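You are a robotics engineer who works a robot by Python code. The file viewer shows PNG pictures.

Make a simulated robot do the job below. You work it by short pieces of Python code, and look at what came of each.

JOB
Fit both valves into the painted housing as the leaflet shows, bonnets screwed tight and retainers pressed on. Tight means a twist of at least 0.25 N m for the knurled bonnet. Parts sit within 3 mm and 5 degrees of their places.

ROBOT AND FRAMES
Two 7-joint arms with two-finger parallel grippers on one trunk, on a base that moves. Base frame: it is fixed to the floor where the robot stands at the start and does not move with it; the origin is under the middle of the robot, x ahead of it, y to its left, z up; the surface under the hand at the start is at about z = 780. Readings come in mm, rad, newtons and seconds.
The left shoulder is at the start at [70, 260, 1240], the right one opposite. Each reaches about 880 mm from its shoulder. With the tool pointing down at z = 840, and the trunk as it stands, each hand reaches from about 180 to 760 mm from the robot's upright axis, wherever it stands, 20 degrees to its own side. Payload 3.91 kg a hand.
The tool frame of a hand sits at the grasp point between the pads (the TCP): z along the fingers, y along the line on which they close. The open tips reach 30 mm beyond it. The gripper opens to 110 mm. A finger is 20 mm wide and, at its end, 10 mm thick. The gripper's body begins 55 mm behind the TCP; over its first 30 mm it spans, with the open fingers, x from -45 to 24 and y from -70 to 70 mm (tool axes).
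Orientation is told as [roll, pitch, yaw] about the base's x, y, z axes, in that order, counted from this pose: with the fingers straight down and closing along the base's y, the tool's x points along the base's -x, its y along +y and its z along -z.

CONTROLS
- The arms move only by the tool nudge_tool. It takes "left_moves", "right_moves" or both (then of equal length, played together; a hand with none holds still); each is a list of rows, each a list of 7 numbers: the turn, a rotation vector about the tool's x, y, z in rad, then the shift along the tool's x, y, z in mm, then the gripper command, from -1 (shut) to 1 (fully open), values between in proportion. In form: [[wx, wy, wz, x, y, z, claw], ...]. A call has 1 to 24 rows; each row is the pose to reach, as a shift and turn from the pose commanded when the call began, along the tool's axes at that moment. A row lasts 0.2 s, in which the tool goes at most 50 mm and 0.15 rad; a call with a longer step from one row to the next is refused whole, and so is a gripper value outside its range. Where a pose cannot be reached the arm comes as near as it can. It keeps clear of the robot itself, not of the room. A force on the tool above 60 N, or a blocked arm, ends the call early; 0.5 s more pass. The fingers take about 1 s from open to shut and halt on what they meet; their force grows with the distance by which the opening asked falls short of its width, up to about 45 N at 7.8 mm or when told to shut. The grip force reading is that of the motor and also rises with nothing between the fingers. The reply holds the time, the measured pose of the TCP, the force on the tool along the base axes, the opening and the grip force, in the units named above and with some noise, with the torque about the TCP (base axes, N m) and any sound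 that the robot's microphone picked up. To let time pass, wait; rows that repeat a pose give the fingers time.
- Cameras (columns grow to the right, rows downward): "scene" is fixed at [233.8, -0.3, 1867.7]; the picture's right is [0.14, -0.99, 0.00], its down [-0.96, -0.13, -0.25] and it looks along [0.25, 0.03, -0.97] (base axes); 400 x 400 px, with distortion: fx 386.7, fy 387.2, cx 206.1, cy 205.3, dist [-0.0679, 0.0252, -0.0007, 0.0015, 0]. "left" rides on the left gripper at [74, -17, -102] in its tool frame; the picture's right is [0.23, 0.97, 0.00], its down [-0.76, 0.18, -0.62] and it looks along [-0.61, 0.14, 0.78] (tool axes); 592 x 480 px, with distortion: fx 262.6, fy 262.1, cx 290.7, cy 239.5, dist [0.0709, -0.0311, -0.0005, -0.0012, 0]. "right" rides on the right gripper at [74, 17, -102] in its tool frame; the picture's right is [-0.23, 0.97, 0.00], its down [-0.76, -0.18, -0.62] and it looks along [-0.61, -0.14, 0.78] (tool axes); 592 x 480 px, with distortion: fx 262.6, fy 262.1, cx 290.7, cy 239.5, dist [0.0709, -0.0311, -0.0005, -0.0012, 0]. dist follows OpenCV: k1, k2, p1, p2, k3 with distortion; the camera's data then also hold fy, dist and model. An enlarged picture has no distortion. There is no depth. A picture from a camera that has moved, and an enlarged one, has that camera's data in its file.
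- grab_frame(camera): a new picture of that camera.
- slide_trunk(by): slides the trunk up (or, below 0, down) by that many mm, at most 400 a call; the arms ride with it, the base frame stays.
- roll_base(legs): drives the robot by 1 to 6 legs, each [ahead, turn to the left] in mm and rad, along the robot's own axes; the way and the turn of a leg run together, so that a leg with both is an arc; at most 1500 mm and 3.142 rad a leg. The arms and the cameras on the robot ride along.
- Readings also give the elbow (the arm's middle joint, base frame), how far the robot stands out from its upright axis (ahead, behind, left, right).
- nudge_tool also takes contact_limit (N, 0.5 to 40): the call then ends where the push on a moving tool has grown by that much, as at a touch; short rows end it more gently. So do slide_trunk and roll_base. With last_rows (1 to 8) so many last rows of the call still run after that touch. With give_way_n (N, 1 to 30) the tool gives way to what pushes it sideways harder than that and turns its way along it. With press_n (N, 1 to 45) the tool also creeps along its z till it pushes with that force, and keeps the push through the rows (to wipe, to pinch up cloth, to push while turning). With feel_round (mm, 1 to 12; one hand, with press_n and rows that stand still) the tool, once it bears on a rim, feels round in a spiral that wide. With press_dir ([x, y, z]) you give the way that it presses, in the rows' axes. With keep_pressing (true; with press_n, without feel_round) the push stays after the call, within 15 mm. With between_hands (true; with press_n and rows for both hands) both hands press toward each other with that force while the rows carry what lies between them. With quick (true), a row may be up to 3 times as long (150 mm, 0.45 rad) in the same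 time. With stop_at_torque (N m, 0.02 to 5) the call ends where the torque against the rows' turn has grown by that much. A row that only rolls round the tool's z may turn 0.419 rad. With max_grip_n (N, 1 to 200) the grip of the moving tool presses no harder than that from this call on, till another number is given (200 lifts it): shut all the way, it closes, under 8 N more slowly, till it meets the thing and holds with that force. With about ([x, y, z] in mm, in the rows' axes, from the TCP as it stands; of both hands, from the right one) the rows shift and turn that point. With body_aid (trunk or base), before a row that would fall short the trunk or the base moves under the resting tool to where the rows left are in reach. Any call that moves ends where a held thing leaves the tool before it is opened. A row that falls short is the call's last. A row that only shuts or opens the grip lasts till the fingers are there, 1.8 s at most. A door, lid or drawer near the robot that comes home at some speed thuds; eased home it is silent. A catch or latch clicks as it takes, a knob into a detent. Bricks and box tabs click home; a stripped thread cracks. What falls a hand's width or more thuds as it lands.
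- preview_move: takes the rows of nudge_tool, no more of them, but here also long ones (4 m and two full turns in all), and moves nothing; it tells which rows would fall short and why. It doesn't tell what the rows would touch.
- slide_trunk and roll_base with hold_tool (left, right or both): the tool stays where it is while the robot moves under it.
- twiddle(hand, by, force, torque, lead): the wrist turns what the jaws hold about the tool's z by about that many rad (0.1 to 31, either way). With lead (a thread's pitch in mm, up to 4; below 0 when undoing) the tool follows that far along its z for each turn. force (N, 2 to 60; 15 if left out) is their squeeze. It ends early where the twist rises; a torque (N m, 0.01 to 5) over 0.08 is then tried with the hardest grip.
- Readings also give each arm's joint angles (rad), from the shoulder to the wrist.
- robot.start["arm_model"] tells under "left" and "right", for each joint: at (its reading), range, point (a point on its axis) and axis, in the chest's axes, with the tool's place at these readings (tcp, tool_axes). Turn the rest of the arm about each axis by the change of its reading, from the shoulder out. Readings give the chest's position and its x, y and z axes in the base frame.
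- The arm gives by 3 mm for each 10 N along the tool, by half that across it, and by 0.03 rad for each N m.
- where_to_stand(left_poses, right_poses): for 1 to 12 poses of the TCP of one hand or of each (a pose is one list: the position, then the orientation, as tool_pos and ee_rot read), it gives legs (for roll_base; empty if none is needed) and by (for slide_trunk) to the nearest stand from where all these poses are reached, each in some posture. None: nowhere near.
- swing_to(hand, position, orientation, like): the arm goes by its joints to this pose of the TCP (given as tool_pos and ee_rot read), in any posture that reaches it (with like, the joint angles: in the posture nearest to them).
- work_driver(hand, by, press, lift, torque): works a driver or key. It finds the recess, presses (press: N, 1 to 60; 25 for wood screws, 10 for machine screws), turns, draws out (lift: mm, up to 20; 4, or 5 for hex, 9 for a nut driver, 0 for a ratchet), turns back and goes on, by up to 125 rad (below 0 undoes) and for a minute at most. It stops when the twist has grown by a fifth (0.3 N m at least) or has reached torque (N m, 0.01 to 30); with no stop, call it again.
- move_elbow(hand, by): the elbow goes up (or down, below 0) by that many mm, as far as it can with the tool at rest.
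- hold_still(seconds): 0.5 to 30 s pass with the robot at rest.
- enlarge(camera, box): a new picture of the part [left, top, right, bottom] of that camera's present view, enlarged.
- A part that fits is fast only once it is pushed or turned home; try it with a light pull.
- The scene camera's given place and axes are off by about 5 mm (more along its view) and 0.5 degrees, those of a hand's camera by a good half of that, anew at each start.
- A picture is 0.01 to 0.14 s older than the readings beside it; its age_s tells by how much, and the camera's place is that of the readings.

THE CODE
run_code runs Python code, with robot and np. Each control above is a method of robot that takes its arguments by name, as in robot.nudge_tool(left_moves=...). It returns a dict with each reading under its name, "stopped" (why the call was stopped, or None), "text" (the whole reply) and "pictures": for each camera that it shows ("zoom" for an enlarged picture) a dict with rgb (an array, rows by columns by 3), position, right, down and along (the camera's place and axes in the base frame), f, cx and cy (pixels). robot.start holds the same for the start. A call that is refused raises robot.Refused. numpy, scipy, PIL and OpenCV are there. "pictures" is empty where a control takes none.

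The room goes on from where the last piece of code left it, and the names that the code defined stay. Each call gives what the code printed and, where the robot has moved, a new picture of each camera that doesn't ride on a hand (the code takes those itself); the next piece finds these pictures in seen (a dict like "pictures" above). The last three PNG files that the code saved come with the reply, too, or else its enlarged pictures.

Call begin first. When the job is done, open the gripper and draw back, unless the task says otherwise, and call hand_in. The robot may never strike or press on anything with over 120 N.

Request:
begin()

```text
The code runs in /workdir/runs/start0.
clock: 0.0
left_tool_pos: [495.3, 393.9, 1228.1]
left_ee_rot: [0.0, 0.001, -0.001]
left_wrist_force: [0.1, 0.1, -0.3]
left_moment: [-0.02, -0.01, -0.02]
left_gripper_width: 110.1
left_gripper_force: 0.1
left_joint angles: [-0.496, 2.56, 0.532, 1.705, -1.192, 0.784, 2.382]
left_elbow: [244.6, 455.0, 1514.4]
right_tool_pos: [380.6, -68.9, 1212.9]
right_ee_rot: [0.0, 0.002, 0.002]
right_wrist_force: [-0.6, 0.1, -0.8]
right_moment: [0.03, -0.01, 0.02]
right_gripper_width: 110.1
right_gripper_force: 0.0
right_joint angles: [2.208, 0.227, -1.482, 2.053, -1.459, 0.654, -2.82]
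right_elbow: [370.3, -313.3, 1464.5]
trunk travel left (down, up): [-750.0, 190.0]
robot x, y, heading: [1.0, -3.0, 0.001]
stands out: [550.0, 284.0, 537.0, 379.0]
chest position: [-0.8, -0.1, 1239.1]
chest axes: [[1.0, 0.0, -0.0002], [0.0, 1.0, -0.0001], [0.0002, 0.0001, 1.0]]
at 0 s; pictures: scene
```

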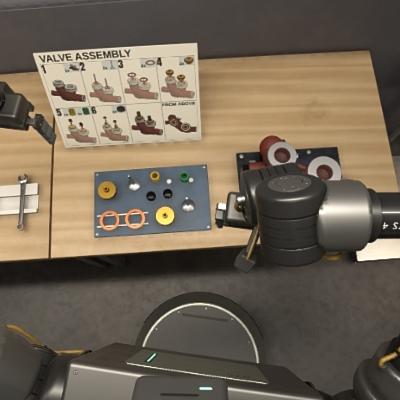

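```python
from PIL import Image
import json
def save(p,name,scale=1):
    im=Image.fromarray(p['rgb'])
    if scale!=1: im=im.resize((int(im.width*scale),int(im.height*scale)),Image.LANCZOS)
    im.save(name)
r=robot.enlarge(camera='scene',box=[30,35,210,155]); print(r['text']); save(r['pictures']['zoom'],'a.png')
print({k:(v if k!='rgb' else v.shape) for k,v in r['pictures']['zoom'].items()})
r=robot.enlarge(camera='scene',box=[85,150,225,250]); save(r['pictures']['zoom'],'b.png')
r=robot.enlarge(camera='scene',box=[220,120,400,280]); save(r['pictures']['zoom'],'c.png')
print(robot.start.keys()); print(robot.start['arm_model'])
```

```text
2.16 times; it has an f, cx and cy of its own
{'position': array([ 2.3380e+02, -3.0000e-01,  1.8677e+03]), 'right': array([ 0.1367, -0.9906,  0.    ]), 'down': array([-0.9583, -0.1322, -0.2534]), 'along': array([ 0.251 ,  0.0346, -0.9674]), 'f': 837.0, 'cx': 391.4, 'cy': 443.0, 'age_s': 0.073, 'rgb': (400, 400, 3)}
dict_keys(['stopped', 'text', 'clock', 'left_tool_pos', 'left_ee_rot', 'left_wrist_force', 'left_moment', 'left_gripper_width', 'left_gripper_force', 'left_joint angles', 'left_elbow', 'right_tool_pos', 'right_ee_rot', 'right_wrist_force', 'right_moment', 'right_gripper_width', 'right_gripper_force', 'right_joint angles', 'right_elbow', 'trunk travel left (down, up)', 'robot x, y, heading', 'stands out', 'chest position', 'chest axes', 'pictures', 'arm_model'])
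{'left': {'at': [-0.49637, 2.56005, 0.5332, 1.70536, -1.19223, 0.78383, 2.38255], 'range': [[-1.15192, 2.96706], [-0.40143, 2.56563], [-2.56563, 2.56563], [0.03491, 2.51327], [-1.46608, 1.46608], [-2.00713, 2.00713], [-3.00197, 3.00197]], 'point': [[69.8, 187.6, 0.1], [69.8, 260.0, 0.1], [115.0, 322.4, 83.5], [247.9, 454.7, 273.1], [456.2, 355.0, 234.3], [496.0, 392.7, 179.4], [496.0, 392.7, 124.4]], 'axis': [[0.0, -1.0, -0.0001], [0.8794, 0.0001, -0.4761], [-0.3978, -0.5493, -0.7349], [0.2217, 0.7197, -0.658], [-0.5137, -0.4873, -0.7061], [-0.6882, 0.7255, -0.0001], [-0.0003, -0.0001, 1.0]], 'slides': [False, False, False, False, False, False, False], 'tcp': [496.0, 392.7, -10.6], 'tool_axes': [[-1.0, 0.0, -0.0003], [0.0, 1.0, 0.0001], [0.0003, 0.0001, -1.0]]}, 'right': {'at': [2.20802, 0.22602, -1.48161, 2.05181, -1.45997, 0.65415, -2.8201], 'range': [[-1.15192, 2.96706], [-0.40143, 2.56563], [-2.56563, 2.56563], [0.03491, 2.51327], [-1.46608, 1.46608], [-2.00713, 2.00713], [-3.00197, 3.00197]], 'point': [[69.8, -187.9, 0.1], [69.8, -260.3, 0.1], [158.7, -285.8, 65.9], [370.1, -315.0, 225.8], [335.3, -83.5, 224.5], [380.1, -68.5, 163.0], [380.1, -68.5, 108.0]], 'axis': [[0.0, -1.0, -0.0001], [0.5951, 0.0001, -0.8037], [0.7832, -0.2242, 0.5799], [-0.6088, -0.0869, 0.7886], [0.7528, 0.2504, 0.6087], [-0.3162, 0.9487, 0.0008], [0.0, 0.0008, -1.0]], 'slides': [False, False, False, False, False, False, False], 'tcp': [380.1, -68.4, -27.0], 'tool_axes': [[-1.0, -0.0003, 0.0], [-0.0003, 1.0, 0.0008], [0.0, 0.0008, -1.0]]}}
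at 0 s; pictures: a.png, b.png, c.png
```

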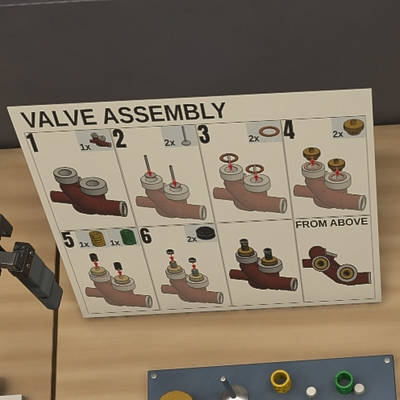

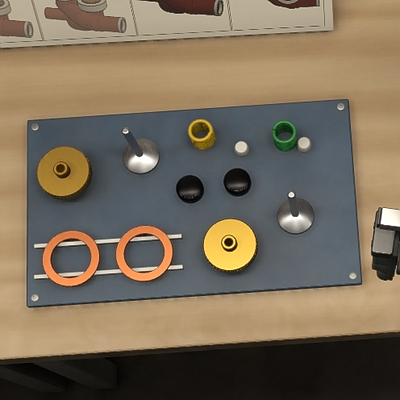

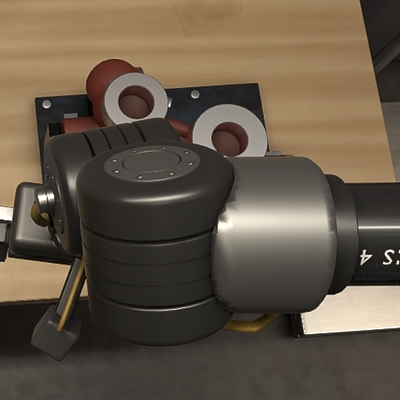

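```python
def zoom(cam,box,name=None,scale=1):
    r=robot.enlarge(camera=cam,box=box); p=r['pictures']['zoom']
    if name: save(p,name,scale)
    return p
def grab(cam,name=None,scale=1):
    r=robot.grab_frame(camera=cam); p=r['pictures'][cam]
    if name: save(p,name,scale)
    return p
ims=[zoom('scene',b)['rgb'] for b in ([38,55,98,115],[85,52,145,112],[140,50,200,110],[50,95,110,155],[95,92,155,152],[145,90,205,150])]
Image.fromarray(np.vstack([np.hstack(ims[:3]),np.hstack(ims[3:])])).save('a.png')
p=grab('left','b.png',1.5);p=grab('right','c.png',1.5)
print({k:(v if k!='rgb' else v.shape) for k,v in p.items()})
```

```text
{'position': array([ 305.7,  -50.6, 1315. ]), 'right': array([ 2.275e-01,  9.738e-01, -2.000e-04]), 'down': array([ 0.7614, -0.1777,  0.6234]), 'along': array([ 0.6069, -0.142 , -0.7819]), 'f': 262.6, 'cx': 290.7, 'cy': 239.5, 'fy': 262.1, 'dist': array([ 0.0709, -0.0311, -0.0005, -0.0012,  0.    ]), 'model': 'radial', 'age_s': 0.076, 'rgb': (480, 592, 3)}
at 0 s; pictures: a.png, b.png, c.png
```

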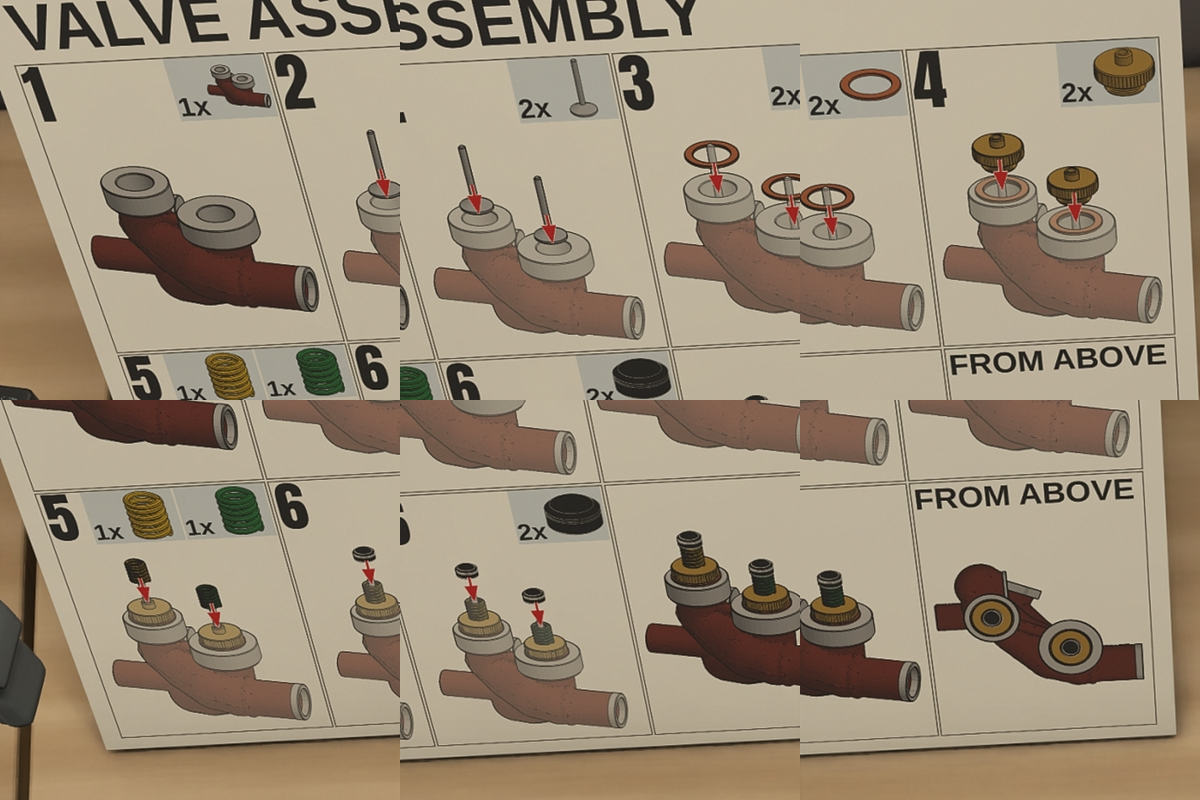

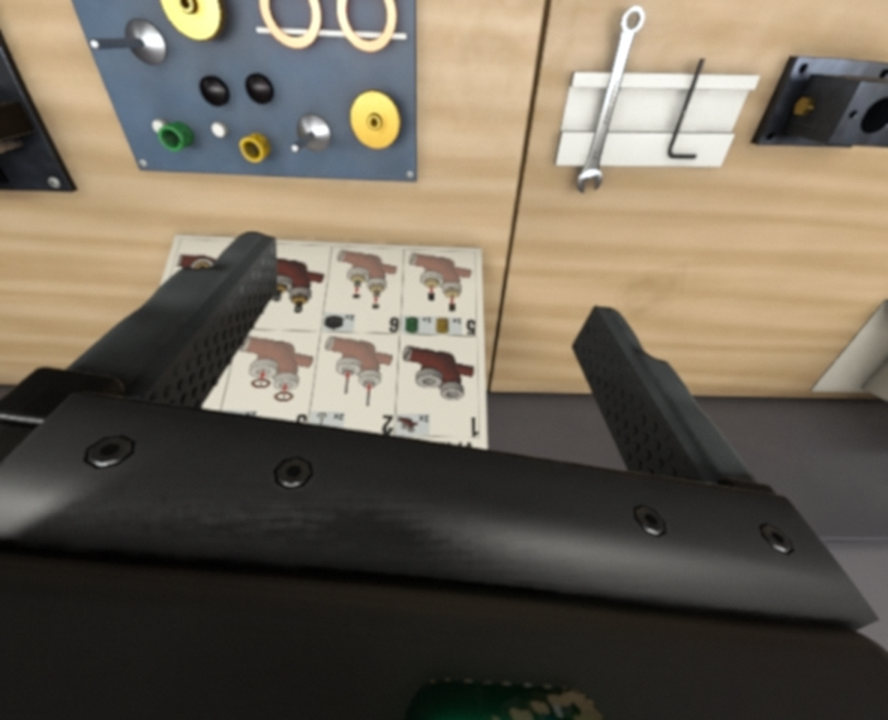

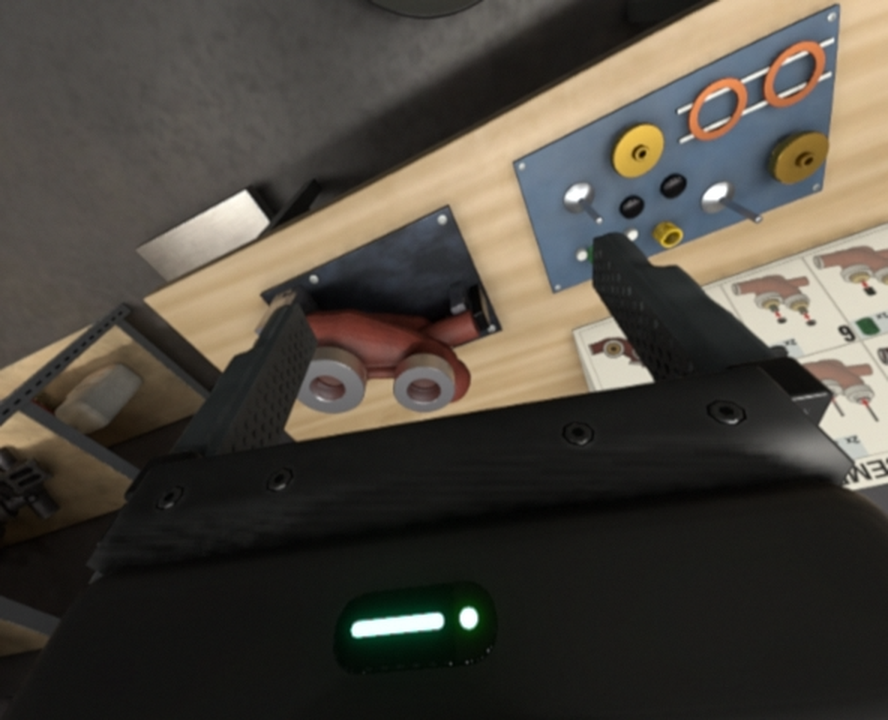

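```python
from scipy.spatial.transform import Rotation as Rot
import cv2, time
np.set_printoptions(precision=3,suppress=True,linewidth=160)
R0=np.diag([-1.,1,-1])
def rpy2R(rpy): return Rot.from_euler('xyz',rpy).as_matrix()@R0
def R2rpy(R): return Rot.from_matrix(R@R0.T).as_euler('xyz')
S={'r':robot.start}
GR={'left':1.0,'right':1.0}
def upd(r):
    if 'left_tool_pos' in r: S['r']=r
    return r
def pose(h):
    r=S['r']; return np.array(r[h+'_tool_pos'],float), rpy2R(r[h+'_ee_rot'])
def brief(r,h):
    s=f"t={r['clock']:.1f} {h} pos={np.array(r[h+'_tool_pos'])} rot={np.array(r[h+'_ee_rot'])} F={np.array(r[h+'_wrist_force'])} M={np.array(r[h+'_moment'])} w={r[h+'_gripper_width']} gf={r[h+'_gripper_force']}"
    if r['stopped']: s+=f" STOP: {r['stopped']}"
    ex=[l for l in r['text'].split('\n') if not any(l.startswith(k) for k in ('clock','left_','right_','trunk travel','robot x','stands out','chest'))]
    print(s, ' | '.join(ex))
def nudge(h,rows,quiet=False,**kw):
    rows=[[float(x) for x in row] for row in rows]
    r=upd(robot.nudge_tool(**{h+'_moves':rows},**kw)); GR[h]=rows[-1][6]
    if not quiet: brief(r,h)
    return r
def mkrows(h,p,R=None,g=None,step=40,astep=0.12,hold=0,n=None):
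    p0,Rc=pose(h)
    if R is None: R=Rc
    if g is None: g=GR[h]
    d=Rc.T@(np.array(p,float)-p0); w=Rot.from_matrix(Rc.T@R).as_rotvec()
    if n is None: n=max(1,int(np.ceil(max(np.linalg.norm(d)/step,np.linalg.norm(w)/astep))))
    rows=[list(w*(i+1)/n)+list(d*(i+1)/n)+[g] for i in range(n)]
    return rows+[rows[-1]]*hold
def goto(h,p,R=None,g=None,step=40,astep=0.12,hold=0,quiet=False,**kw):
    rows=mkrows(h,p,R,g,step,astep,hold)
    while len(rows)>24:
        r=nudge(h,rows[:20],quiet=True,**kw)
        if r['stopped']: brief(r,h); return r
        rows=mkrows(h,p,R,g,step,astep,hold)
    return nudge(h,rows,quiet=quiet,**kw)
def Rdown(yaw): return rpy2R([0,0,yaw])
def ray(p,u,v):
    fy=p.get('fy',p['f'])
    if 'dist' in p and p['dist'] is not None:
        K=np.array([[p['f'],0,p['cx']],[0,fy,p['cy']],[0,0,1.]])
        x,y=cv2.undistortPoints(np.array([[[u,v]]],float),K,np.array(p['dist'],float))[0,0]
    else: x,y=(u-p['cx'])/p['f'],(v-p['cy'])/fy
    d=np.array(p['along'])+x*np.array(p['right'])+y*np.array(p['down'])
    return np.array(p['position'],float),d/np.linalg.norm(d)
def onz(p,u,v,z):
    o,d=ray(p,u,v); return o+d*(z-o[2])/d[2]
def proj(p,X):
    X=np.atleast_2d(np.array(X,float))-np.array(p['position'])
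    c=np.stack([X@np.array(p['right']),X@np.array(p['down']),X@np.array(p['along'])],1)
    fy=p.get('fy',p['f'])
    K=np.array([[p['f'],0,p['cx']],[0,fy,p['cy']],[0,0,1.]])
    dist=np.array(p['dist'],float) if p.get('dist') is not None else np.zeros(5)
    return cv2.projectPoints(c,np.zeros(3),np.zeros(3),K,dist)[0][:,0]
def tri(rays):
    A=np.zeros((3,3));b=np.zeros(3)
    for o,d in rays:
        M=np.eye(3)-np.outer(d,d);A+=M;b+=M@o
    X=np.linalg.solve(A,b)
    return X,[float(np.linalg.norm(np.cross(X-o,d))) for o,d in rays]
print(robot.preview_move(right_moves=mkrows('right',[380,-480,1213]))['text'])
r=goto('right',[380,-480,1213])
print(r['text']); print(r['pictures'].keys())
sc_h=zoom('scene',[225,115,365,255],'a.png',2)
sc_t=zoom('scene',[85,140,225,280],'b.png',2)
```

```text
right hand would fall short: row 4, 5, 6, 7, 8, 9, 10, 11 (row 4: joint 7 at its end (1 is at the shoulder); short by 10.0 mm and 0.0 rad; another posture of the arm reaches the last pose; with body_aid the robot looks for a place from which the rows are in reach)
t=2.3 right pos=[ 378.6 -208.3 1214.6] rot=[0.    0.002 0.002] F=[ 0.6 -0.6  1.1] M=[-0.01  0.02  0.  ] w=110.1 gf=0.1 right hand out of reach, approached as far as the arm can: row 4 (row 4: joint 7 at its end (1 is at the shoulder); short by 9.0 mm and 0.0 rad) | right joints allow a turn about the tool's z of: [5.934, 0.0]
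clock: 2.3
left_tool_pos: [495.6, 393.6, 1228.1]
left_ee_rot: [0.0, 0.001, -0.001]
left_wrist_force: [0.8, -0.4, -0.2]
left_moment: [0.01, 0.0, -0.03]
left_gripper_width: 110.1
left_gripper_force: 0.0
left_joint angles: [-0.496, 2.56, 0.532, 1.705, -1.192, 0.784, 2.382]
left_elbow: [244.6, 455.0, 1514.4]
right_tool_pos: [378.6, -208.3, 1214.6]
right_ee_rot: [0.0, 0.002, 0.002]
right_wrist_force: [0.6, -0.6, 1.1]
right_moment: [-0.01, 0.02, 0.0]
right_gripper_width: 110.1
right_gripper_force: 0.1
right_joint angles: [2.787, 0.415, -2.361, 2.262, -0.768, 0.738, -3.007]
right_elbow: [213.0, -391.3, 1564.7]
right hand out of reach, approached as far as the arm can: row 4 (row 4: joint 7 at its end (1 is at the shoulder); short by 9.0 mm and 0.0 rad)
right joints allow a turn about the tool's z of: [5.934, 0.0]
trunk travel left (down, up): [-750.0, 190.0]
robot x, y, heading: [1.0, -3.0, 0.001]
stands out: [551.0, 284.0, 537.0, 471.0]
chest position: [-0.4, -0.5, 1238.9]
chest axes: [[1.0, 0.0, -0.0005], [0.0, 1.0, 0.0002], [0.0005, -0.0002, 1.0]]
dict_keys([])
at 2 s; pictures: scene, a.png, b.png
```

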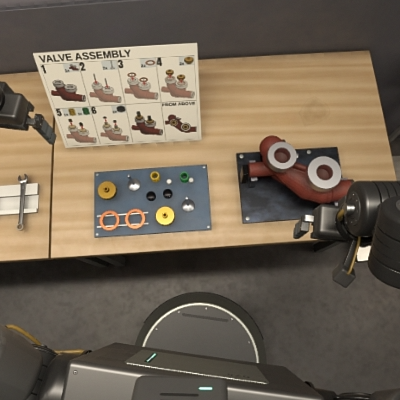

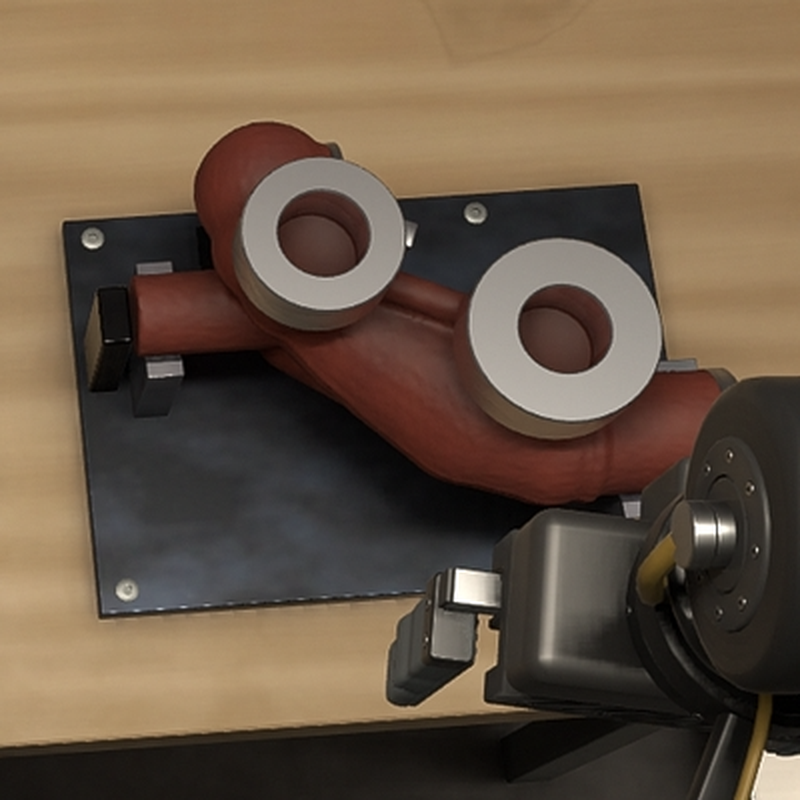

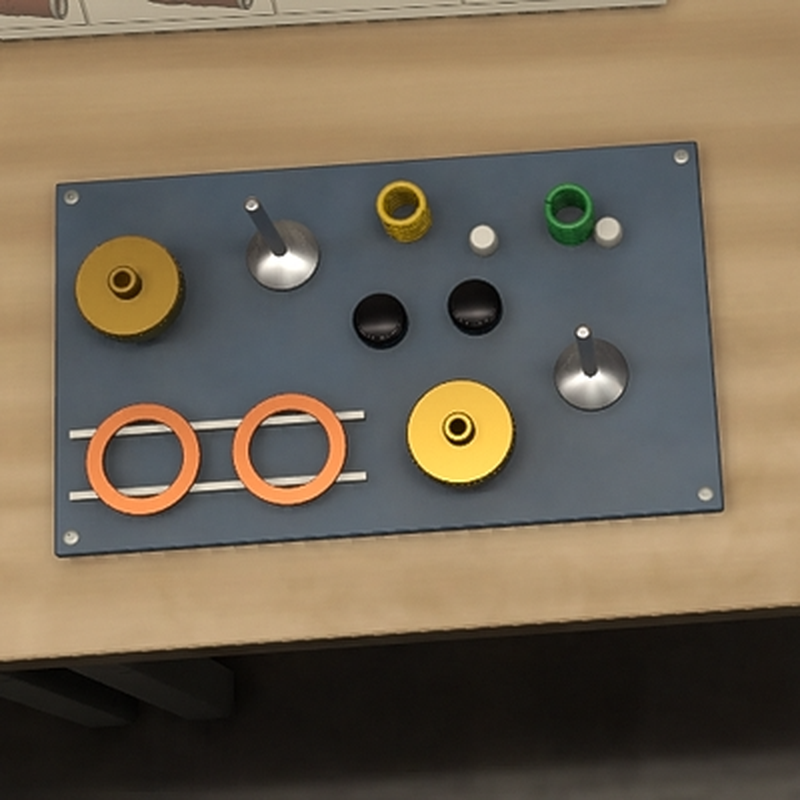

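```python
T={'bon1':(130,286,805),'val1':(283,256,788),'val2':(591,374,788),'sprY':(403,204,810),'sprG':(568,205,810),'pin1':(483,238,795),'pin2':(608,230,795),'ret1':(380,318,792),'ret2':(475,304,792),'bon2':(461,430,805),'w1':(143,459,792),'w2':(290,449,792),'c1':(57,184,784),'c2':(696,142,784),'c3':(723,511,784),'c4':(56,554,784)}
for k,(u,v,z) in T.items(): print(k,onz(sc_t,u/2,v/2,z))
for k,(u,v) in {'A':(323,233),'B':(565,329)}.items(): print(k,[onz(sc_h,u/2,v/2,z) for z in (880,920)])
p=grab('right','a.png',1.5)
print(sc_t['f'],sc_h['f'])
```

```text
bon1 [515.501 326.704 805.   ]
val1 [546.747 256.778 788.   ]
val2 [506.121  89.555 788.   ]
sprY [576.105 196.012 810.   ]
sprG [587.078 112.557 810.   ]
pin1 [568.371 154.829 795.   ]
pin2 [581.462  91.671 795.   ]
ret1 [519.643 200.555 792.   ]
ret2 [533.658 153.613 792.   ]
bon2 [464.422 148.084 805.   ]
w1 [430.59  305.933 792.   ]
w2 [445.771 233.616 792.   ]
c1 [570.64  382.283 784.   ]
c2 [639.578  53.841 784.   ]
c3 [445.676  13.442 784.   ]
c4 [378.258 341.675 784.   ]
A [array([ 658.766, -151.978,  880.   ]), array([ 641.556, -145.836,  920.   ])]
B [array([ 625.521, -271.137,  880.   ]), array([ 609.657, -260.168,  920.   ])]
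1093.8 1089.8
at 2 s; pictures: a.png
```

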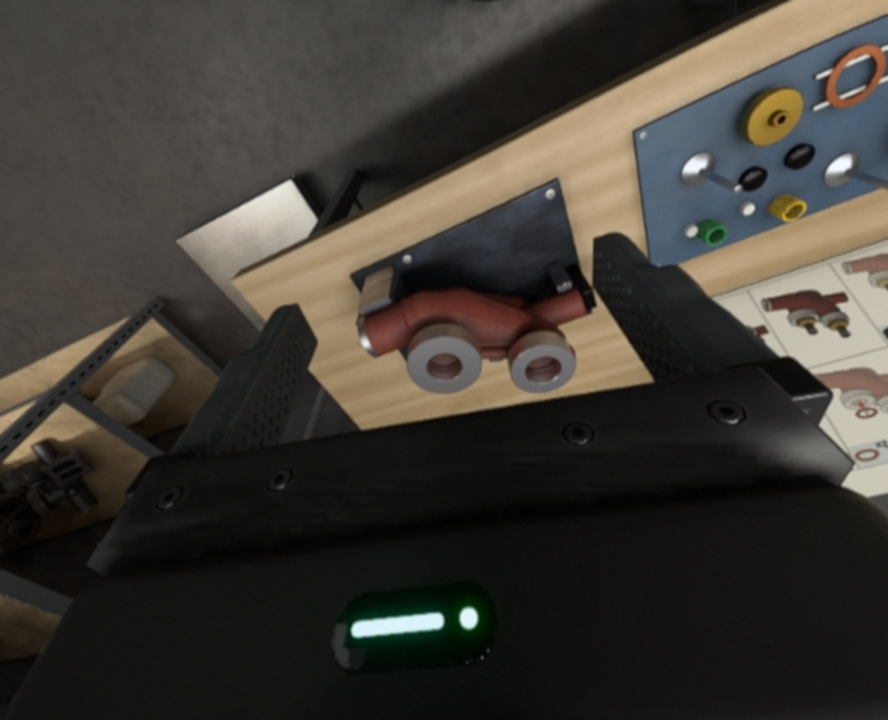

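```python
for k,(a,b) in {'A':((323,233),(543,366)),'B':((565,329),(444,364))}.items():
    print(k,tri([ray(sc_h,a[0]/2,a[1]/2),ray(p,b[0]/1.5,b[1]/1.5)]))
print(tri([ray(sc_t,582/2,331/2),ray(p,738/1.5,188/1.5)]))
print(tri([ray(sc_t,458/2,427/2),ray(p,781/1.5,119/1.5)]))
print(tri([ray(sc_t,705/2,493/2),ray(p,643/1.5,135/1.5)]))
for yaw in (0,0.5,1.0,-0.5):
  print(yaw,robot.where_to_stand(right_poses=[[515,326,830,0,0,yaw],[430,306,820,0,0,yaw],[576,196,830,0,0,yaw],[620,-140,1080,0,0,yaw],[590,-250,1080,0,0,yaw],[590,-250,950,0,0,yaw]])['text'])
```

```text
A (array([ 622.773, -137.579,  959.458]), [2.657784308403678, 2.657784308403833])
B (array([ 595.587, -249.722,  954.479]), [0.9956852670013514, 0.9956852670013677])
(array([502.978,  90.921, 869.132]), [2.9564084257501553, 2.956408425750273])
(array([458.717, 147.603, 823.346]), [2.97944796130204, 2.9794479613020126])
(array([450.091,  24.161, 784.938]), [3.285830813432229, 3.285830813432192])
0 legs: [[0.0, 1.25], [237.2, 0.0], [0.0, -1.25]]
by: 0.0
0.5 legs: [[0.0, 1.25], [237.2, 0.0], [0.0, -1.25]]
by: 0.0
1.0 legs: [[0.0, 1.25], [237.2, 0.0], [0.0, -1.25]]
by: 0.0
-0.5 legs: [[0.0, 1.25], [237.2, 0.0], [0.0, -1.25]]
by: 0.0
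at 2 s; pictures: scene
```

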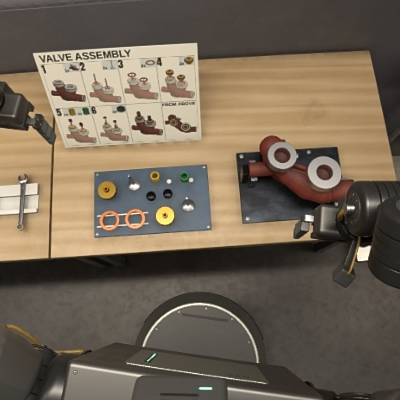

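```python
for yaw in (0,0.5,-0.5,-1.0):
  print(yaw,repr(robot.where_to_stand(left_poses=[[515,326,830,0,0,yaw],[430,306,810,0,0,yaw],[576,196,820,0,0,yaw],[587,112,820,0,0,yaw],[622,-138,1100,0,0,yaw],[595,-250,1100,0,0,yaw],[595,-250,950,0,0,yaw],[622,-138,950,0,0,yaw]])['text']))
AM=robot.start['arm_model']
def fk(h,q,chest=None):
    m=AM[h]; Rr=np.eye(3); t=np.zeros(3); pts=[]
    for i in range(7):
        a=np.array(m['axis'][i]); a=a/np.linalg.norm(a); pt=np.array(m['point'][i])
        pts.append(Rr@pt+t)
        Ri=Rot.from_rotvec(a*(q[i]-m['at'][i])).as_matrix()
        t=Rr@(pt-Ri@pt)+t; Rr=Rr@Ri
    c=np.array(S['r']['chest position']) if chest is None else np.array(chest)
    return Rr@np.array(m['tcp'])+t+c, Rr@np.array(m['tool_axes']).T, np.array(pts)+c
print(fk('right',S['r']['right_joint angles']))
from scipy.optimize import least_squares
def ik(h,p,R,q0,chest=None,wm=0.3):
    rg=np.array(AM[h]['range']); mid=rg.mean(1); half=(rg[:,1]-rg[:,0])/2
    def f(q):
        a,b,_=fk(h,q,chest)
        return np.r_[(a-p),300*Rot.from_matrix(b@R.T).as_rotvec(),wm*((q-mid)/half)**3]
    s=least_squares(f,np.clip(q0,rg[:,0]+1e-3,rg[:,1]-1e-3),bounds=(rg[:,0],rg[:,1]))
    return s.x,np.linalg.norm(s.fun[:6]),np.min(np.minimum(s.x-rg[:,0],rg[:,1]-s.x))
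for h,cy in (('left',0),('left',-150),('right',150),('right',250)):
  print(h,cy)
  for P in ([515,326,830],[430,306,810],[587,112,820],[622,-138,1100],[595,-250,1100],[595,-250,950]):
    q,e,m=ik(h,np.array(P),Rdown(0),np.array(AM[h]['at']),chest=[0,cy,1240]); print(P,q,round(e,2),round(m,2),fk(h,q,[0,cy,1240])[2][3])
```

```text
0 'legs: [[0.0, -1.25], [237.2, 0.0], [0.0, 1.25]]\nby: 0.0'
0.5 'legs: [[0.0, -0.464], [167.7, 0.0], [0.0, 0.202]]\nby: 0.0'
-0.5 'legs: [[0.0, -0.785], [212.1, 0.0], [0.0, 0.785]]\nby: 0.0'
-1.0 'legs: [[0.0, -0.785], [212.1, 0.0], [0.0, 0.785]]\nby: 0.0'
(array([ 377.802, -208.665, 1214.397]), array([[-1.   , -0.   ,  0.001],
       [-0.   ,  1.   , -0.   ],
       [-0.001, -0.   , -1.   ]]), array([[  69.4  , -188.4  , 1239.   ],
       [  69.396, -260.8  , 1238.999],
       [ 105.457, -306.627, 1336.378],
       [ 213.385, -393.465, 1564.24 ],
       [ 325.791, -215.556, 1461.681],
       [ 377.593, -208.536, 1404.397],
       [ 377.648, -208.602, 1349.397]]))
left 0
[515, 326, 830] [-1.152  2.566  0.351  1.887 -0.466  0.06   2.704] 69.81 0.0 [ 376.83   457.16  1345.054]
[430, 306, 810] [-1.152  2.566  0.279  2.102 -0.406 -0.119  2.769] 72.49 0.0 [ 376.06   458.936 1343.95 ]
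[587, 112, 820] [-1.152  2.566  0.667  1.961 -0.55   0.041  2.849] 206.84 0.0 [ 379.118  450.033 1351.292]
[622, -138, 1100] [-1.152  2.566  1.319  1.93  -0.854  0.224  3.002] 302.61 0.0 [ 377.717  440.985 1368.876]
[595, -250, 1100] [-1.152  2.566  1.32   1.993 -0.737  0.193  3.002] 384.92 0.0 [ 377.712  440.982 1368.891]
[595, -250, 950] [-1.152  2.566  1.091  2.063 -0.578  0.083  3.002] 413.44 0.0 [ 379.151  443.087 1362.303]
left -150
[515, 326, 830] [-1.152  2.566  0.01   1.67  -0.215  0.226  2.555] 40.48 0.0 [ 372.467  315.824 1341.021]
[430, 306, 810] [-1.152  2.487 -0.003  1.897 -0.226  0.005  2.525] 33.7 0.0 [ 356.486  340.581 1333.905]
[587, 112, 820] [-1.152  2.566  0.479  1.827 -0.504  0.103  2.715] 130.53 0.0 [ 377.976  304.131 1347.316]
[622, -138, 1100] [-1.152  2.566  1.32   1.86  -1.047  0.258  2.949] 193.53 0.0 [ 377.713  290.982 1368.888]
[595, -250, 1100] [-1.152  2.566  1.333  1.944 -0.915  0.243  3.002] 265.86 0.0 [ 377.601  290.901 1369.269]
[595, -250, 950] [-1.152  2.566  1.051  2.02  -0.684  0.109  3.002] 295.41 0.0 [ 379.3    293.583 1361.177]
right 150
[515, 326, 830] [ 1.591 -0.401 -2.25   1.137 -0.809  0.243 -3.002] 63.11 0.0 [ 408.995   59.702 1227.341]
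[430, 306, 810] [ 1.459 -0.401 -2.08   1.243 -1.043  0.026 -3.002] 28.74 0.0 [ 403.722   62.433 1187.409]
[587, 112, 820] [ 1.699 -0.205 -2.566  1.285 -0.584  0.323 -3.002] 39.26 0.0 [ 437.119  -16.782 1261.295]
[622, -138, 1100] [ 2.335  0.249 -2.566  1.793 -0.708  0.43  -3.002] 130.6 0.0 [ 355.59  -187.385 1477.79 ]
[595, -250, 1100] [ 2.377  0.433 -2.566  1.997 -0.88   0.228 -3.002] 177.0 0.0 [ 331.31  -253.681 1474.981]
[595, -250, 950] [ 2.053  0.404 -2.566  1.93  -0.876 -0.029 -3.002] 171.49 0.0 [ 395.922 -243.599 1381.493]
right 250
[515, 326, 830] [ 1.647 -0.401 -2.456  1.16  -0.713  0.388 -3.002] 2.09 0.0 [ 411.283  155.541 1241.99 ]
[430, 306, 810] [ 1.513 -0.249 -2.152  1.459 -1.002  0.005 -2.987] 0.0 0.02 [ 428.573  107.918 1202.367]
[587, 112, 820] [ 1.745 -0.031 -2.566  1.494 -0.613  0.17  -3.002] 67.17 0.0 [ 446.29    18.047 1279.715]
[622, -138, 1100] [ 2.348  0.393 -2.566  1.906 -0.846  0.266 -3.002] 181.46 0.0 [ 341.815 -139.798 1471.082]
[595, -250, 1100] [ 2.369  0.567 -2.566  2.074 -1.042  0.056 -3.002] 230.48 0.0 [ 317.56  -199.432 1456.8  ]
[595, -250, 950] [ 2.039  0.537 -2.566  1.986 -1.014 -0.181 -3.002] 222.7 0.0 [ 379.353 -189.311 1367.569]
at 2 s; pictures: scene
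```

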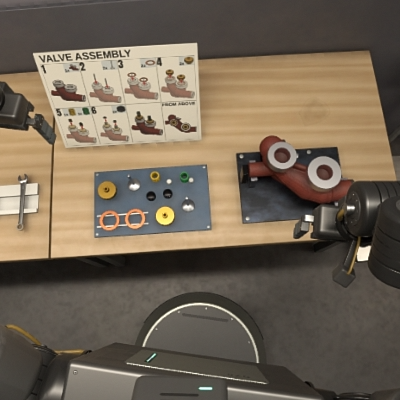

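```python
rng=np.random.default_rng(0)
def ikbest(h,P,R,chest,n=12):
    rg=np.array(AM[h]['range']); out=[]
    for i in range(n):
        q,e,m=ik(h,np.array(P,float),R,rng.uniform(rg[:,0],rg[:,1]),chest=chest,wm=1.0)
        if e<0.5: out.append((m,q))
    out.sort(key=lambda x:-x[0]); return out
t0=time.time()
for h,ch in (('right',[0,240,1240]),('left',[0,-220,1240]),('left',[60,-220,1340])):
  print(h,ch)
  for P in ([515,326,830],[430,306,810],[587,112,820],[622,-138,1100],[595,-250,950]):
    o=ikbest(h,P,Rdown(0),ch,8)
    print(P,[(round(m,2),q.round(2).tolist()) for m,q in o[:1]], fk(h,o[0][1],ch)[2][3] if o else None)
print(time.time()-t0)
```

```text
right [0, 240, 1240]
[515, 326, 830] [(np.float64(0.08), [1.36, -0.32, -1.81, 0.86, -1.31, -0.05, 2.77])] [ 410.356  126.097 1158.205]
[430, 306, 810] [] None
[587, 112, 820] [(np.float64(0.27), [1.41, 0.16, -1.89, 1.12, -1.2, 0.0, 2.56])] [ 441.912  -51.365 1171.655]
[622, -138, 1100] [(np.float64(0.28), [2.06, -0.11, 2.2, 1.23, 1.19, 0.65, -2.66])] [ 412.714   -4.422 1402.205]
[595, -250, 950] [(np.float64(0.24), [1.76, 0.75, -2.15, 1.11, -1.22, 0.32, 1.95])] [ 363.225 -258.043 1278.771]
left [0, -220, 1240]
[515, 326, 830] [(np.float64(0.33), [1.41, 0.98, -1.87, 1.21, -1.13, 0.07, 1.82])] [ 300.744  337.712 1193.29 ]
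[430, 306, 810] [(np.float64(0.35), [1.27, 1.17, -1.75, 1.58, -1.11, -0.12, 1.96])] [ 234.337  377.354 1182.845]
[587, 112, 820] [(np.float64(0.32), [1.43, 0.56, -1.9, 1.22, -1.15, 0.02, 2.25])] [ 400.373  217.597 1182.302]
[622, -138, 1100] [(np.float64(0.23), [2.03, -0.03, -2.17, 1.1, -1.23, 0.67, 2.68])] [ 416.206    4.082 1391.346]
[595, -250, 950] [(np.float64(0.15), [1.68, -0.25, -2.02, 0.86, -1.27, 0.38, 2.72])] [ 428.606  -81.629 1265.11 ]
left [60, -220, 1340]
[515, 326, 830] [(np.float64(0.45), [1.02, 1.03, -1.58, 1.22, -1.01, -0.1, 1.74])] [ 318.954  347.504 1222.539]
[430, 306, 810] [(np.float64(0.52), [0.75, 1.17, -1.41, 1.52, -0.94, -0.26, 1.81])] [ 253.718  376.169 1214.429]
[587, 112, 820] [(np.float64(0.28), [0.34, 0.08, 0.01, 1.37, 0.44, -1.73, -0.47])] [284.818  69.155 994.734]
[622, -138, 1100] [] None
[595, -250, 950] [(np.float64(0.04), [0.61, -0.27, -0.66, 1.29, 0.46, -1.97, 0.25])] [ 354.697  -80.487 1058.917]
20.889440774917603
at 2 s; pictures: none, as the robot has not moved
```

```python
sc=grab('scene')
z1=zoom('scene',[300,180,400,280],'b.png',2)
print(tri([ray(sc,357,261),ray(p,293/1.5,178/1.5)]))
for uv in ((177,241),(293,178)): print([onz(p,uv[0]/1.5,uv[1]/1.5,z) for z in (0,300,500)])
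print('table edge',onz(sc,50,258,780),onz(sc,290,243,780),onz(sc,370,52,780),onz(p,233/1.5,277/1.5,780))
print('base front',onz(sc,205,293,300),onz(sc,205,293,200))
print('shelf',[onz(p,160/1.5,298/1.5,z) for z in (500,800,1000)])
```

```text
(array([  728.281, -1131.39 , -1155.722]), [4.355099088281188, 4.355099088281329])
[array([  629.218, -1159.776,     0.   ]), array([ 555.443, -939.244,  300.   ]), array([ 506.26 , -792.223,  500.   ])]
[array([ 528.64 , -693.333,    0.   ]), array([ 477.765, -579.004,  300.   ]), array([ 443.849, -502.785,  500.   ])]
table edge [301.876 457.468 780.   ] [ 438.91 -212.83  780.  ] [1109.267 -427.032  780.   ] [ 502.291 -542.56   780.   ]
base front [283.796  11.086 300.   ] [286.986  11.812 200.   ]
shelf [array([ 617.34 , -913.763,  500.   ]), array([ 502.807, -648.634,  800.   ]), array([ 426.452, -471.882, 1000.   ])]
at 2 s; pictures: b.png
```

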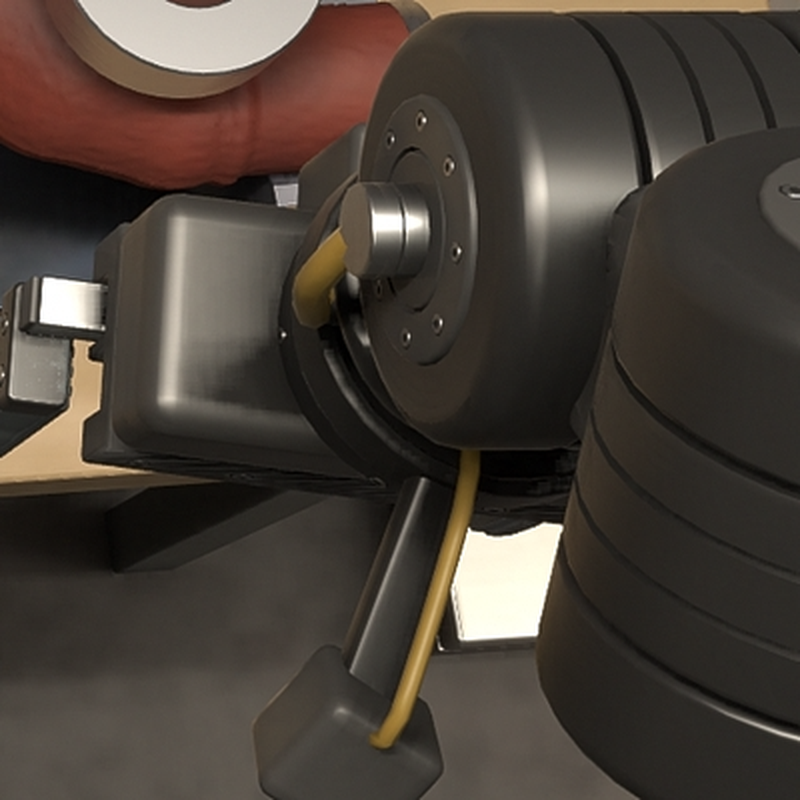

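```python
qL=np.array([1.43,0.56,-1.9,1.22,-1.15,0.02,0.5])
pts=([515,326,830],[430,306,810],[587,112,820],[587,112,1000],[430,306,1100],[622,-138,1130],[595,-250,1130],[595,-250,950],[622,-138,950])
for ch in ([0,-230,1240],[50,-230,1240],[50,-230,1320],[50,-230,1400],[60,-300,1320],[70,-260,1360]):
  out=[]
  for P in pts:
    q,e,m=ik('left',np.array(P,float),Rdown(-1.57),qL,chest=ch,wm=1.0); out.append((round(float(e),1),round(float(m),2)))
  print(ch,out)
```

```text
[0, -230, 1240] [(0.0, 0.34), (0.0, 0.37), (0.0, 0.36), (0.0, 0.29), (0.0, 0.0), (0.0, 0.28), (0.0, 0.14), (0.0, 0.17), (0.0, 0.33)]
[50, -230, 1240] [(0.0, 0.34), (0.0, 0.37), (0.0, 0.36), (0.0, 0.28), (22.6, 0.0), (0.0, 0.35), (0.0, 0.24), (0.0, 0.26), (0.0, 0.36)]
[50, -230, 1320] [(0.0, 0.44), (0.0, 0.51), (0.0, 0.41), (0.0, 0.32), (0.0, 0.0), (0.0, 0.36), (0.0, 0.26), (0.0, 0.24), (0.0, 0.35)]
[50, -230, 1400] [(0.0, 0.53), (0.0, 0.61), (0.0, 0.46), (0.0, 0.35), (0.0, 0.09), (0.0, 0.36), (0.0, 0.26), (0.0, 0.21), (0.0, 0.35)]
[60, -300, 1320] [(0.0, 0.45), (0.0, 0.53), (0.0, 0.42), (0.0, 0.29), (12.9, 0.0), (0.0, 0.35), (0.0, 0.38), (0.0, 0.36), (0.0, 0.36)]
[70, -260, 1360] [(0.0, 0.5), (0.0, 0.59), (0.0, 0.45), (0.0, 0.33), (0.0, 0.0), (0.0, 0.37), (0.0, 0.36), (0.0, 0.34), (0.0, 0.36)]
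at 2 s; pictures: none, as the robot has not moved
```

```python
r=upd(robot.slide_trunk(by=100)); brief(r,'left')
a=np.arctan2(-257,54); d=np.hypot(257,54)
r=upd(robot.roll_base(legs=[[0,float(a)],[float(d),0],[0,float(-a)]])); print(r['text'])
```

```text
t=4.1 left pos=[ 498.2  394.5 1328.6] rot=[ 0.     0.001 -0.001] F=[-0.3 -0.6  0.3] M=[ 0.03 -0.01  0.02] w=110.1 gf=0.2 
clock: 13.1
left_tool_pos: [554.4, 140.4, 1328.6]
left_ee_rot: [0.001, -0.001, 0.005]
left_wrist_force: [-0.6, 0.4, 0.6]
left_moment: [0.0, 0.0, -0.01]
left_gripper_width: 110.1
left_gripper_force: 0.1
left_joint angles: [-0.497, 2.56, 0.532, 1.703, -1.192, 0.784, 2.382]
left_elbow: [305.2, 201.7, 1615.2]
right_tool_pos: [437.7, -460.3, 1315.6]
right_ee_rot: [-0.001, 0.0, 0.003]
right_wrist_force: [0.1, 0.0, -0.3]
right_moment: [-0.02, -0.03, 0.0]
right_gripper_width: 110.1
right_gripper_force: 0.0
right_joint angles: [2.787, 0.415, -2.363, 2.262, -0.766, 0.738, -3.007]
right_elbow: [273.6, -644.3, 1666.8]
trunk travel left (down, up): [-850.0, 90.0]
robot x, y, heading: [57.1, -251.2, 0.0]
stands out: [551.0, 284.0, 538.0, 469.0]
chest position: [57.4, -252.2, 1340.4]
chest axes: [[1.0, 0.0027, -0.0001], [-0.0027, 1.0, -0.0004], [0.0001, 0.0004, 1.0]]
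at 13 s; pictures: scene
```

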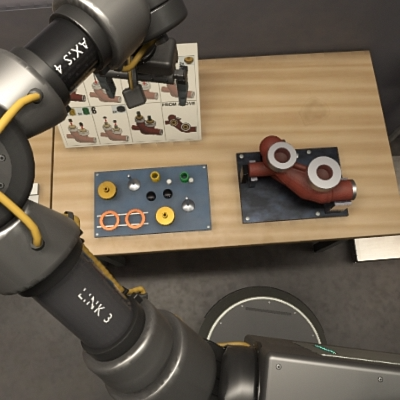

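```python
def swing(h,P,R,q0):
    q,e,m=ik(h,np.array(P,float),R,np.array(q0,float),wm=1.0); print('ik',q,e,m)
    r=upd(robot.swing_to(hand=h,position=[float(x) for x in P],orientation=[float(x) for x in R2rpy(R)],like=[float(x) for x in q])); brief(r,h); print(r[h+'_joint angles'],r[h+'_elbow']); return r
print(onz(sc,65,148,780),onz(sc,202,140,780),[onz(sc,197,43,z) for z in (900,1000)])
r=swing('left',[560,130,1230],Rdown(-0.8),[2.0,0.5,-2.2,1.6,-1.1,0.5,1.5])
```

```text
[636.134 491.286 780.   ] [717.791  79.101 780.   ] [array([969.318, 128.47 , 900.   ]), array([ 893.311,  115.163, 1000.   ])]
ik [ 2.358  0.747 -2.331  1.809 -1.276  0.492  1.69 ] 0.003324055073798632 0.190000099115065
t=19.1 left pos=[ 558.9  130.6 1230.8] rot=[-0.003 -0.006 -0.803] F=[ 0.5 -0.2 -0.6] M=[0. 0. 0.] w=110.1 gf=0.1 
[2.36, 0.75, -2.328, 1.812, -1.276, 0.494, 1.686] [347.9, 246.9, 1533.6]
at 19 s; pictures: scene
```

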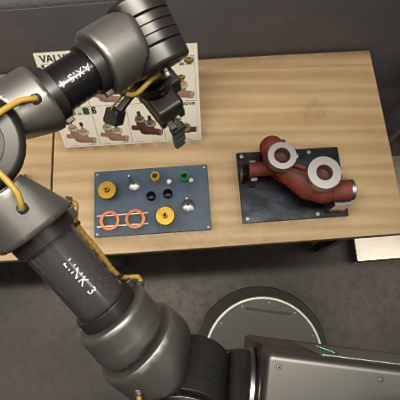

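```python
r=goto('left',[530,190,960],Rdown(0.2))
print(r['left_joint angles'])
p1=grab('left','a.png',2)
r=robot.enlarge(camera='left',box=[150,0,450,250]); print(r['text'],r.keys()); z=r['pictures']['zoom']; print({k:(v if k!='rgb' else v.shape) for k,v in z.items()}); save(z,'b.png',2)
for i in range(4):
    q=grab('left'); print(q['position'],q['along'],q['right'])
```

```text
t=21.3 left pos=[530.5 192.3 955.6] rot=[ 0.007 -0.003  0.208] F=[ 0.  -0.2  0.4] M=[ 0.   -0.03  0.01] w=110.1 gf=0.0 left joints allow a turn about the tool's z of: [5.585, -0.524]
[1.639, 0.974, -2.135, 1.721, -1.068, -0.04, 2.503]
2.00 times; it has an f, cx and cy of its own dict_keys(['stopped', 'text', '2.00 times; it has an f, cx and cy of its own', 'pictures'])
{'position': array([ 460.5,  160.1, 1058.7]), 'right': array([-0.423,  0.906,  0.006]), 'down': array([0.71 , 0.326, 0.625]), 'along': array([ 0.564,  0.269, -0.781]), 'f': 524.2, 'cx': 277.7, 'cy': 461.5, 'age_s': 0.079, 'rgb': (483, 592, 3)}
[ 460.5  160.1 1058.7] [ 0.564  0.269 -0.781] [-0.423  0.906  0.006]
[ 460.5  160.1 1058.7] [ 0.564  0.269 -0.781] [-0.423  0.906  0.006]
[ 460.5  160.1 1058.7] [ 0.564  0.269 -0.781] [-0.423  0.906  0.006]
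[ 460.5  160.1 1058.7] [ 0.564  0.269 -0.781] [-0.423  0.906  0.006]
at 21 s; pictures: scene, a.png, b.png
```

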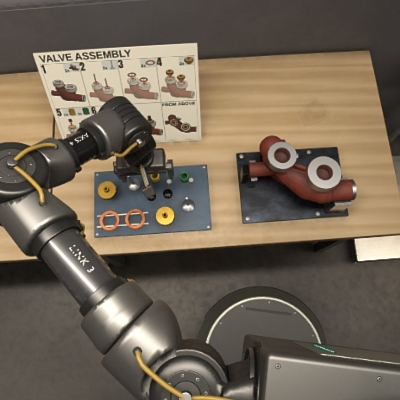

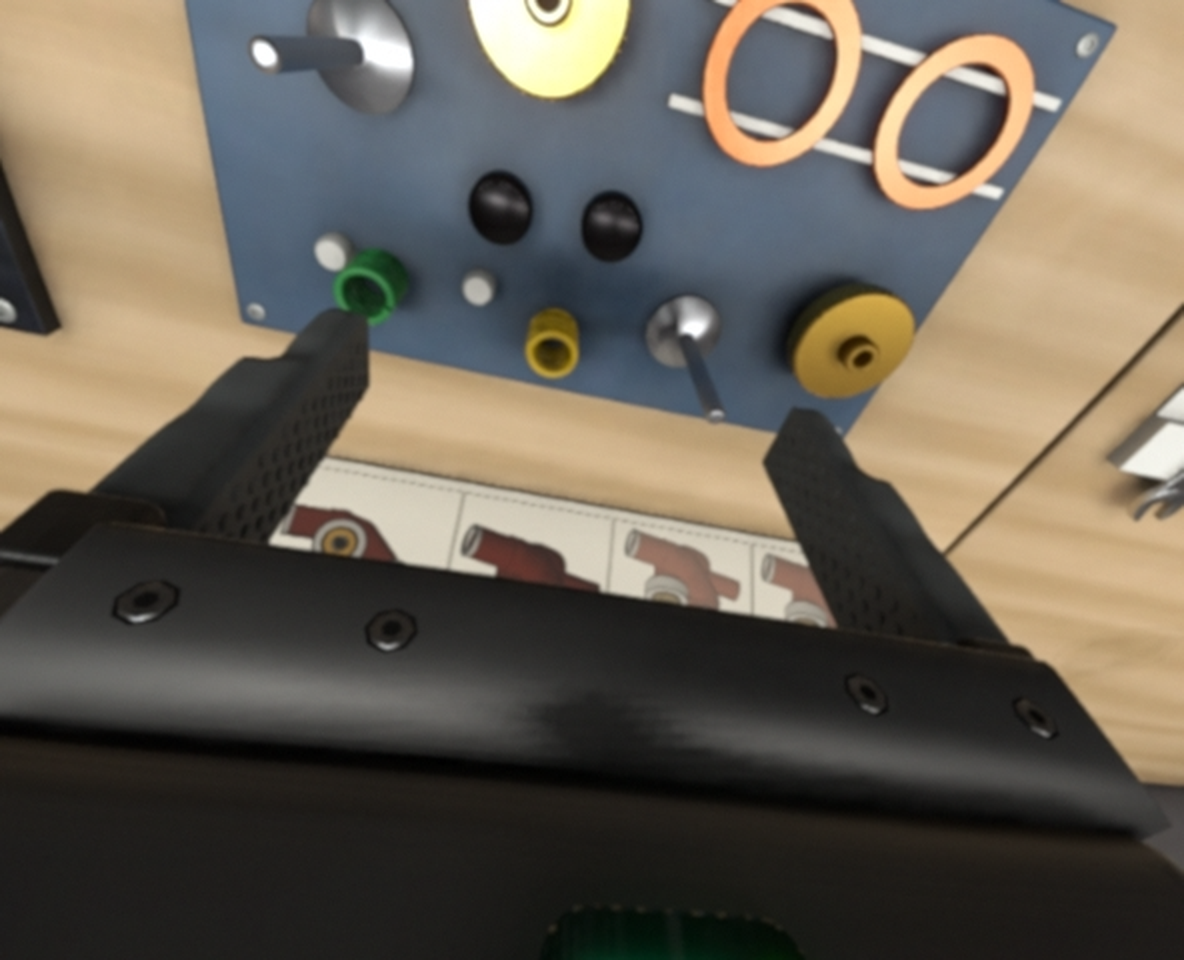

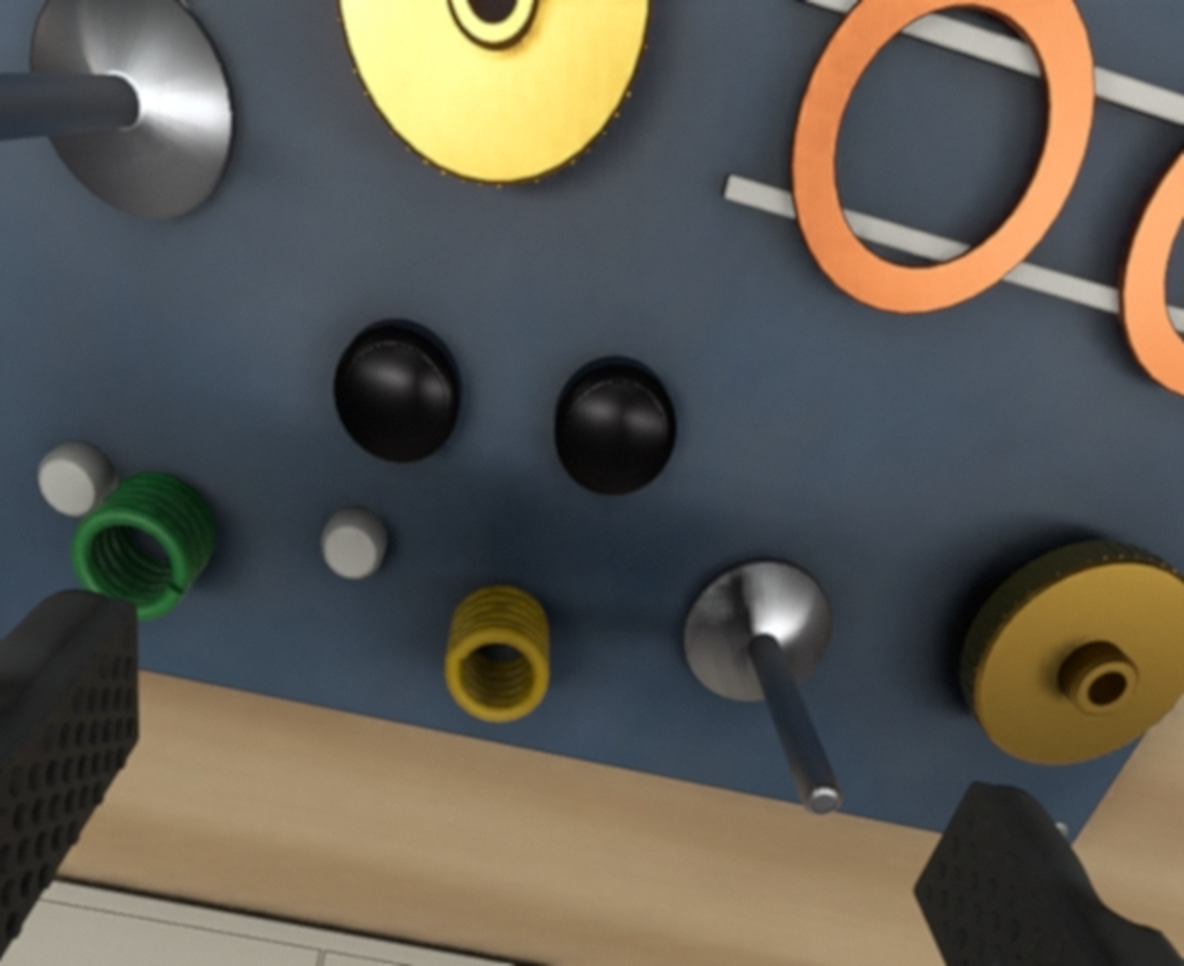

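```python
for i in range(5):
    r=upd(robot.hold_still(seconds=0.5)); brief(r,'left'); q=grab('left'); print('   ',q['position'],q['along'],r['chest position'])
```

```text
t=21.8 left pos=[530.7 192.3 955.7] rot=[ 0.008 -0.001  0.204] F=[ 0.2 -0.2 -0.2] M=[ 0.03  0.   -0.01] w=110.1 gf=0.1 
    [ 460.8  160.2 1059. ] [ 0.563  0.267 -0.782] [59.4, -253.8, 1338.6]
t=22.3 left pos=[530.8 192.  955.9] rot=[ 0.008 -0.001  0.204] F=[ 0.1  1.  -0.5] M=[0.01 0.   0.04] w=110.1 gf=0.1 
    [ 460.8  160.  1059.1] [ 0.564  0.267 -0.782] [59.4, -254.1, 1338.6]
t=22.8 left pos=[530.8 191.9 956. ] rot=[ 0.008 -0.001  0.204] F=[-0.2 -0.3 -0.2] M=[ 0.01 -0.02  0.  ] w=110.1 gf=0.1 
    [ 460.8  159.9 1059.2] [ 0.564  0.267 -0.782] [58.0, -254.2, 1338.2]
t=23.3 left pos=[530.7 192.  955.9] rot=[ 0.008 -0.001  0.204] F=[-0.4 -0.2 -0.4] M=[-0.02  0.    0.  ] w=110.1 gf=0.0 
    [ 460.8  159.9 1059.2] [ 0.563  0.267 -0.782] [58.0, -254.2, 1338.2]
t=23.8 left pos=[530.7 192.  955.9] rot=[ 0.008 -0.001  0.204] F=[0.2 0.3 0.2] M=[0.   0.01 0.02] w=110.1 gf=0.1 
    [ 460.8  160.  1059.1] [ 0.563  0.267 -0.782] [58.0, -254.1, 1338.2]
at 24 s; pictures: scene
```

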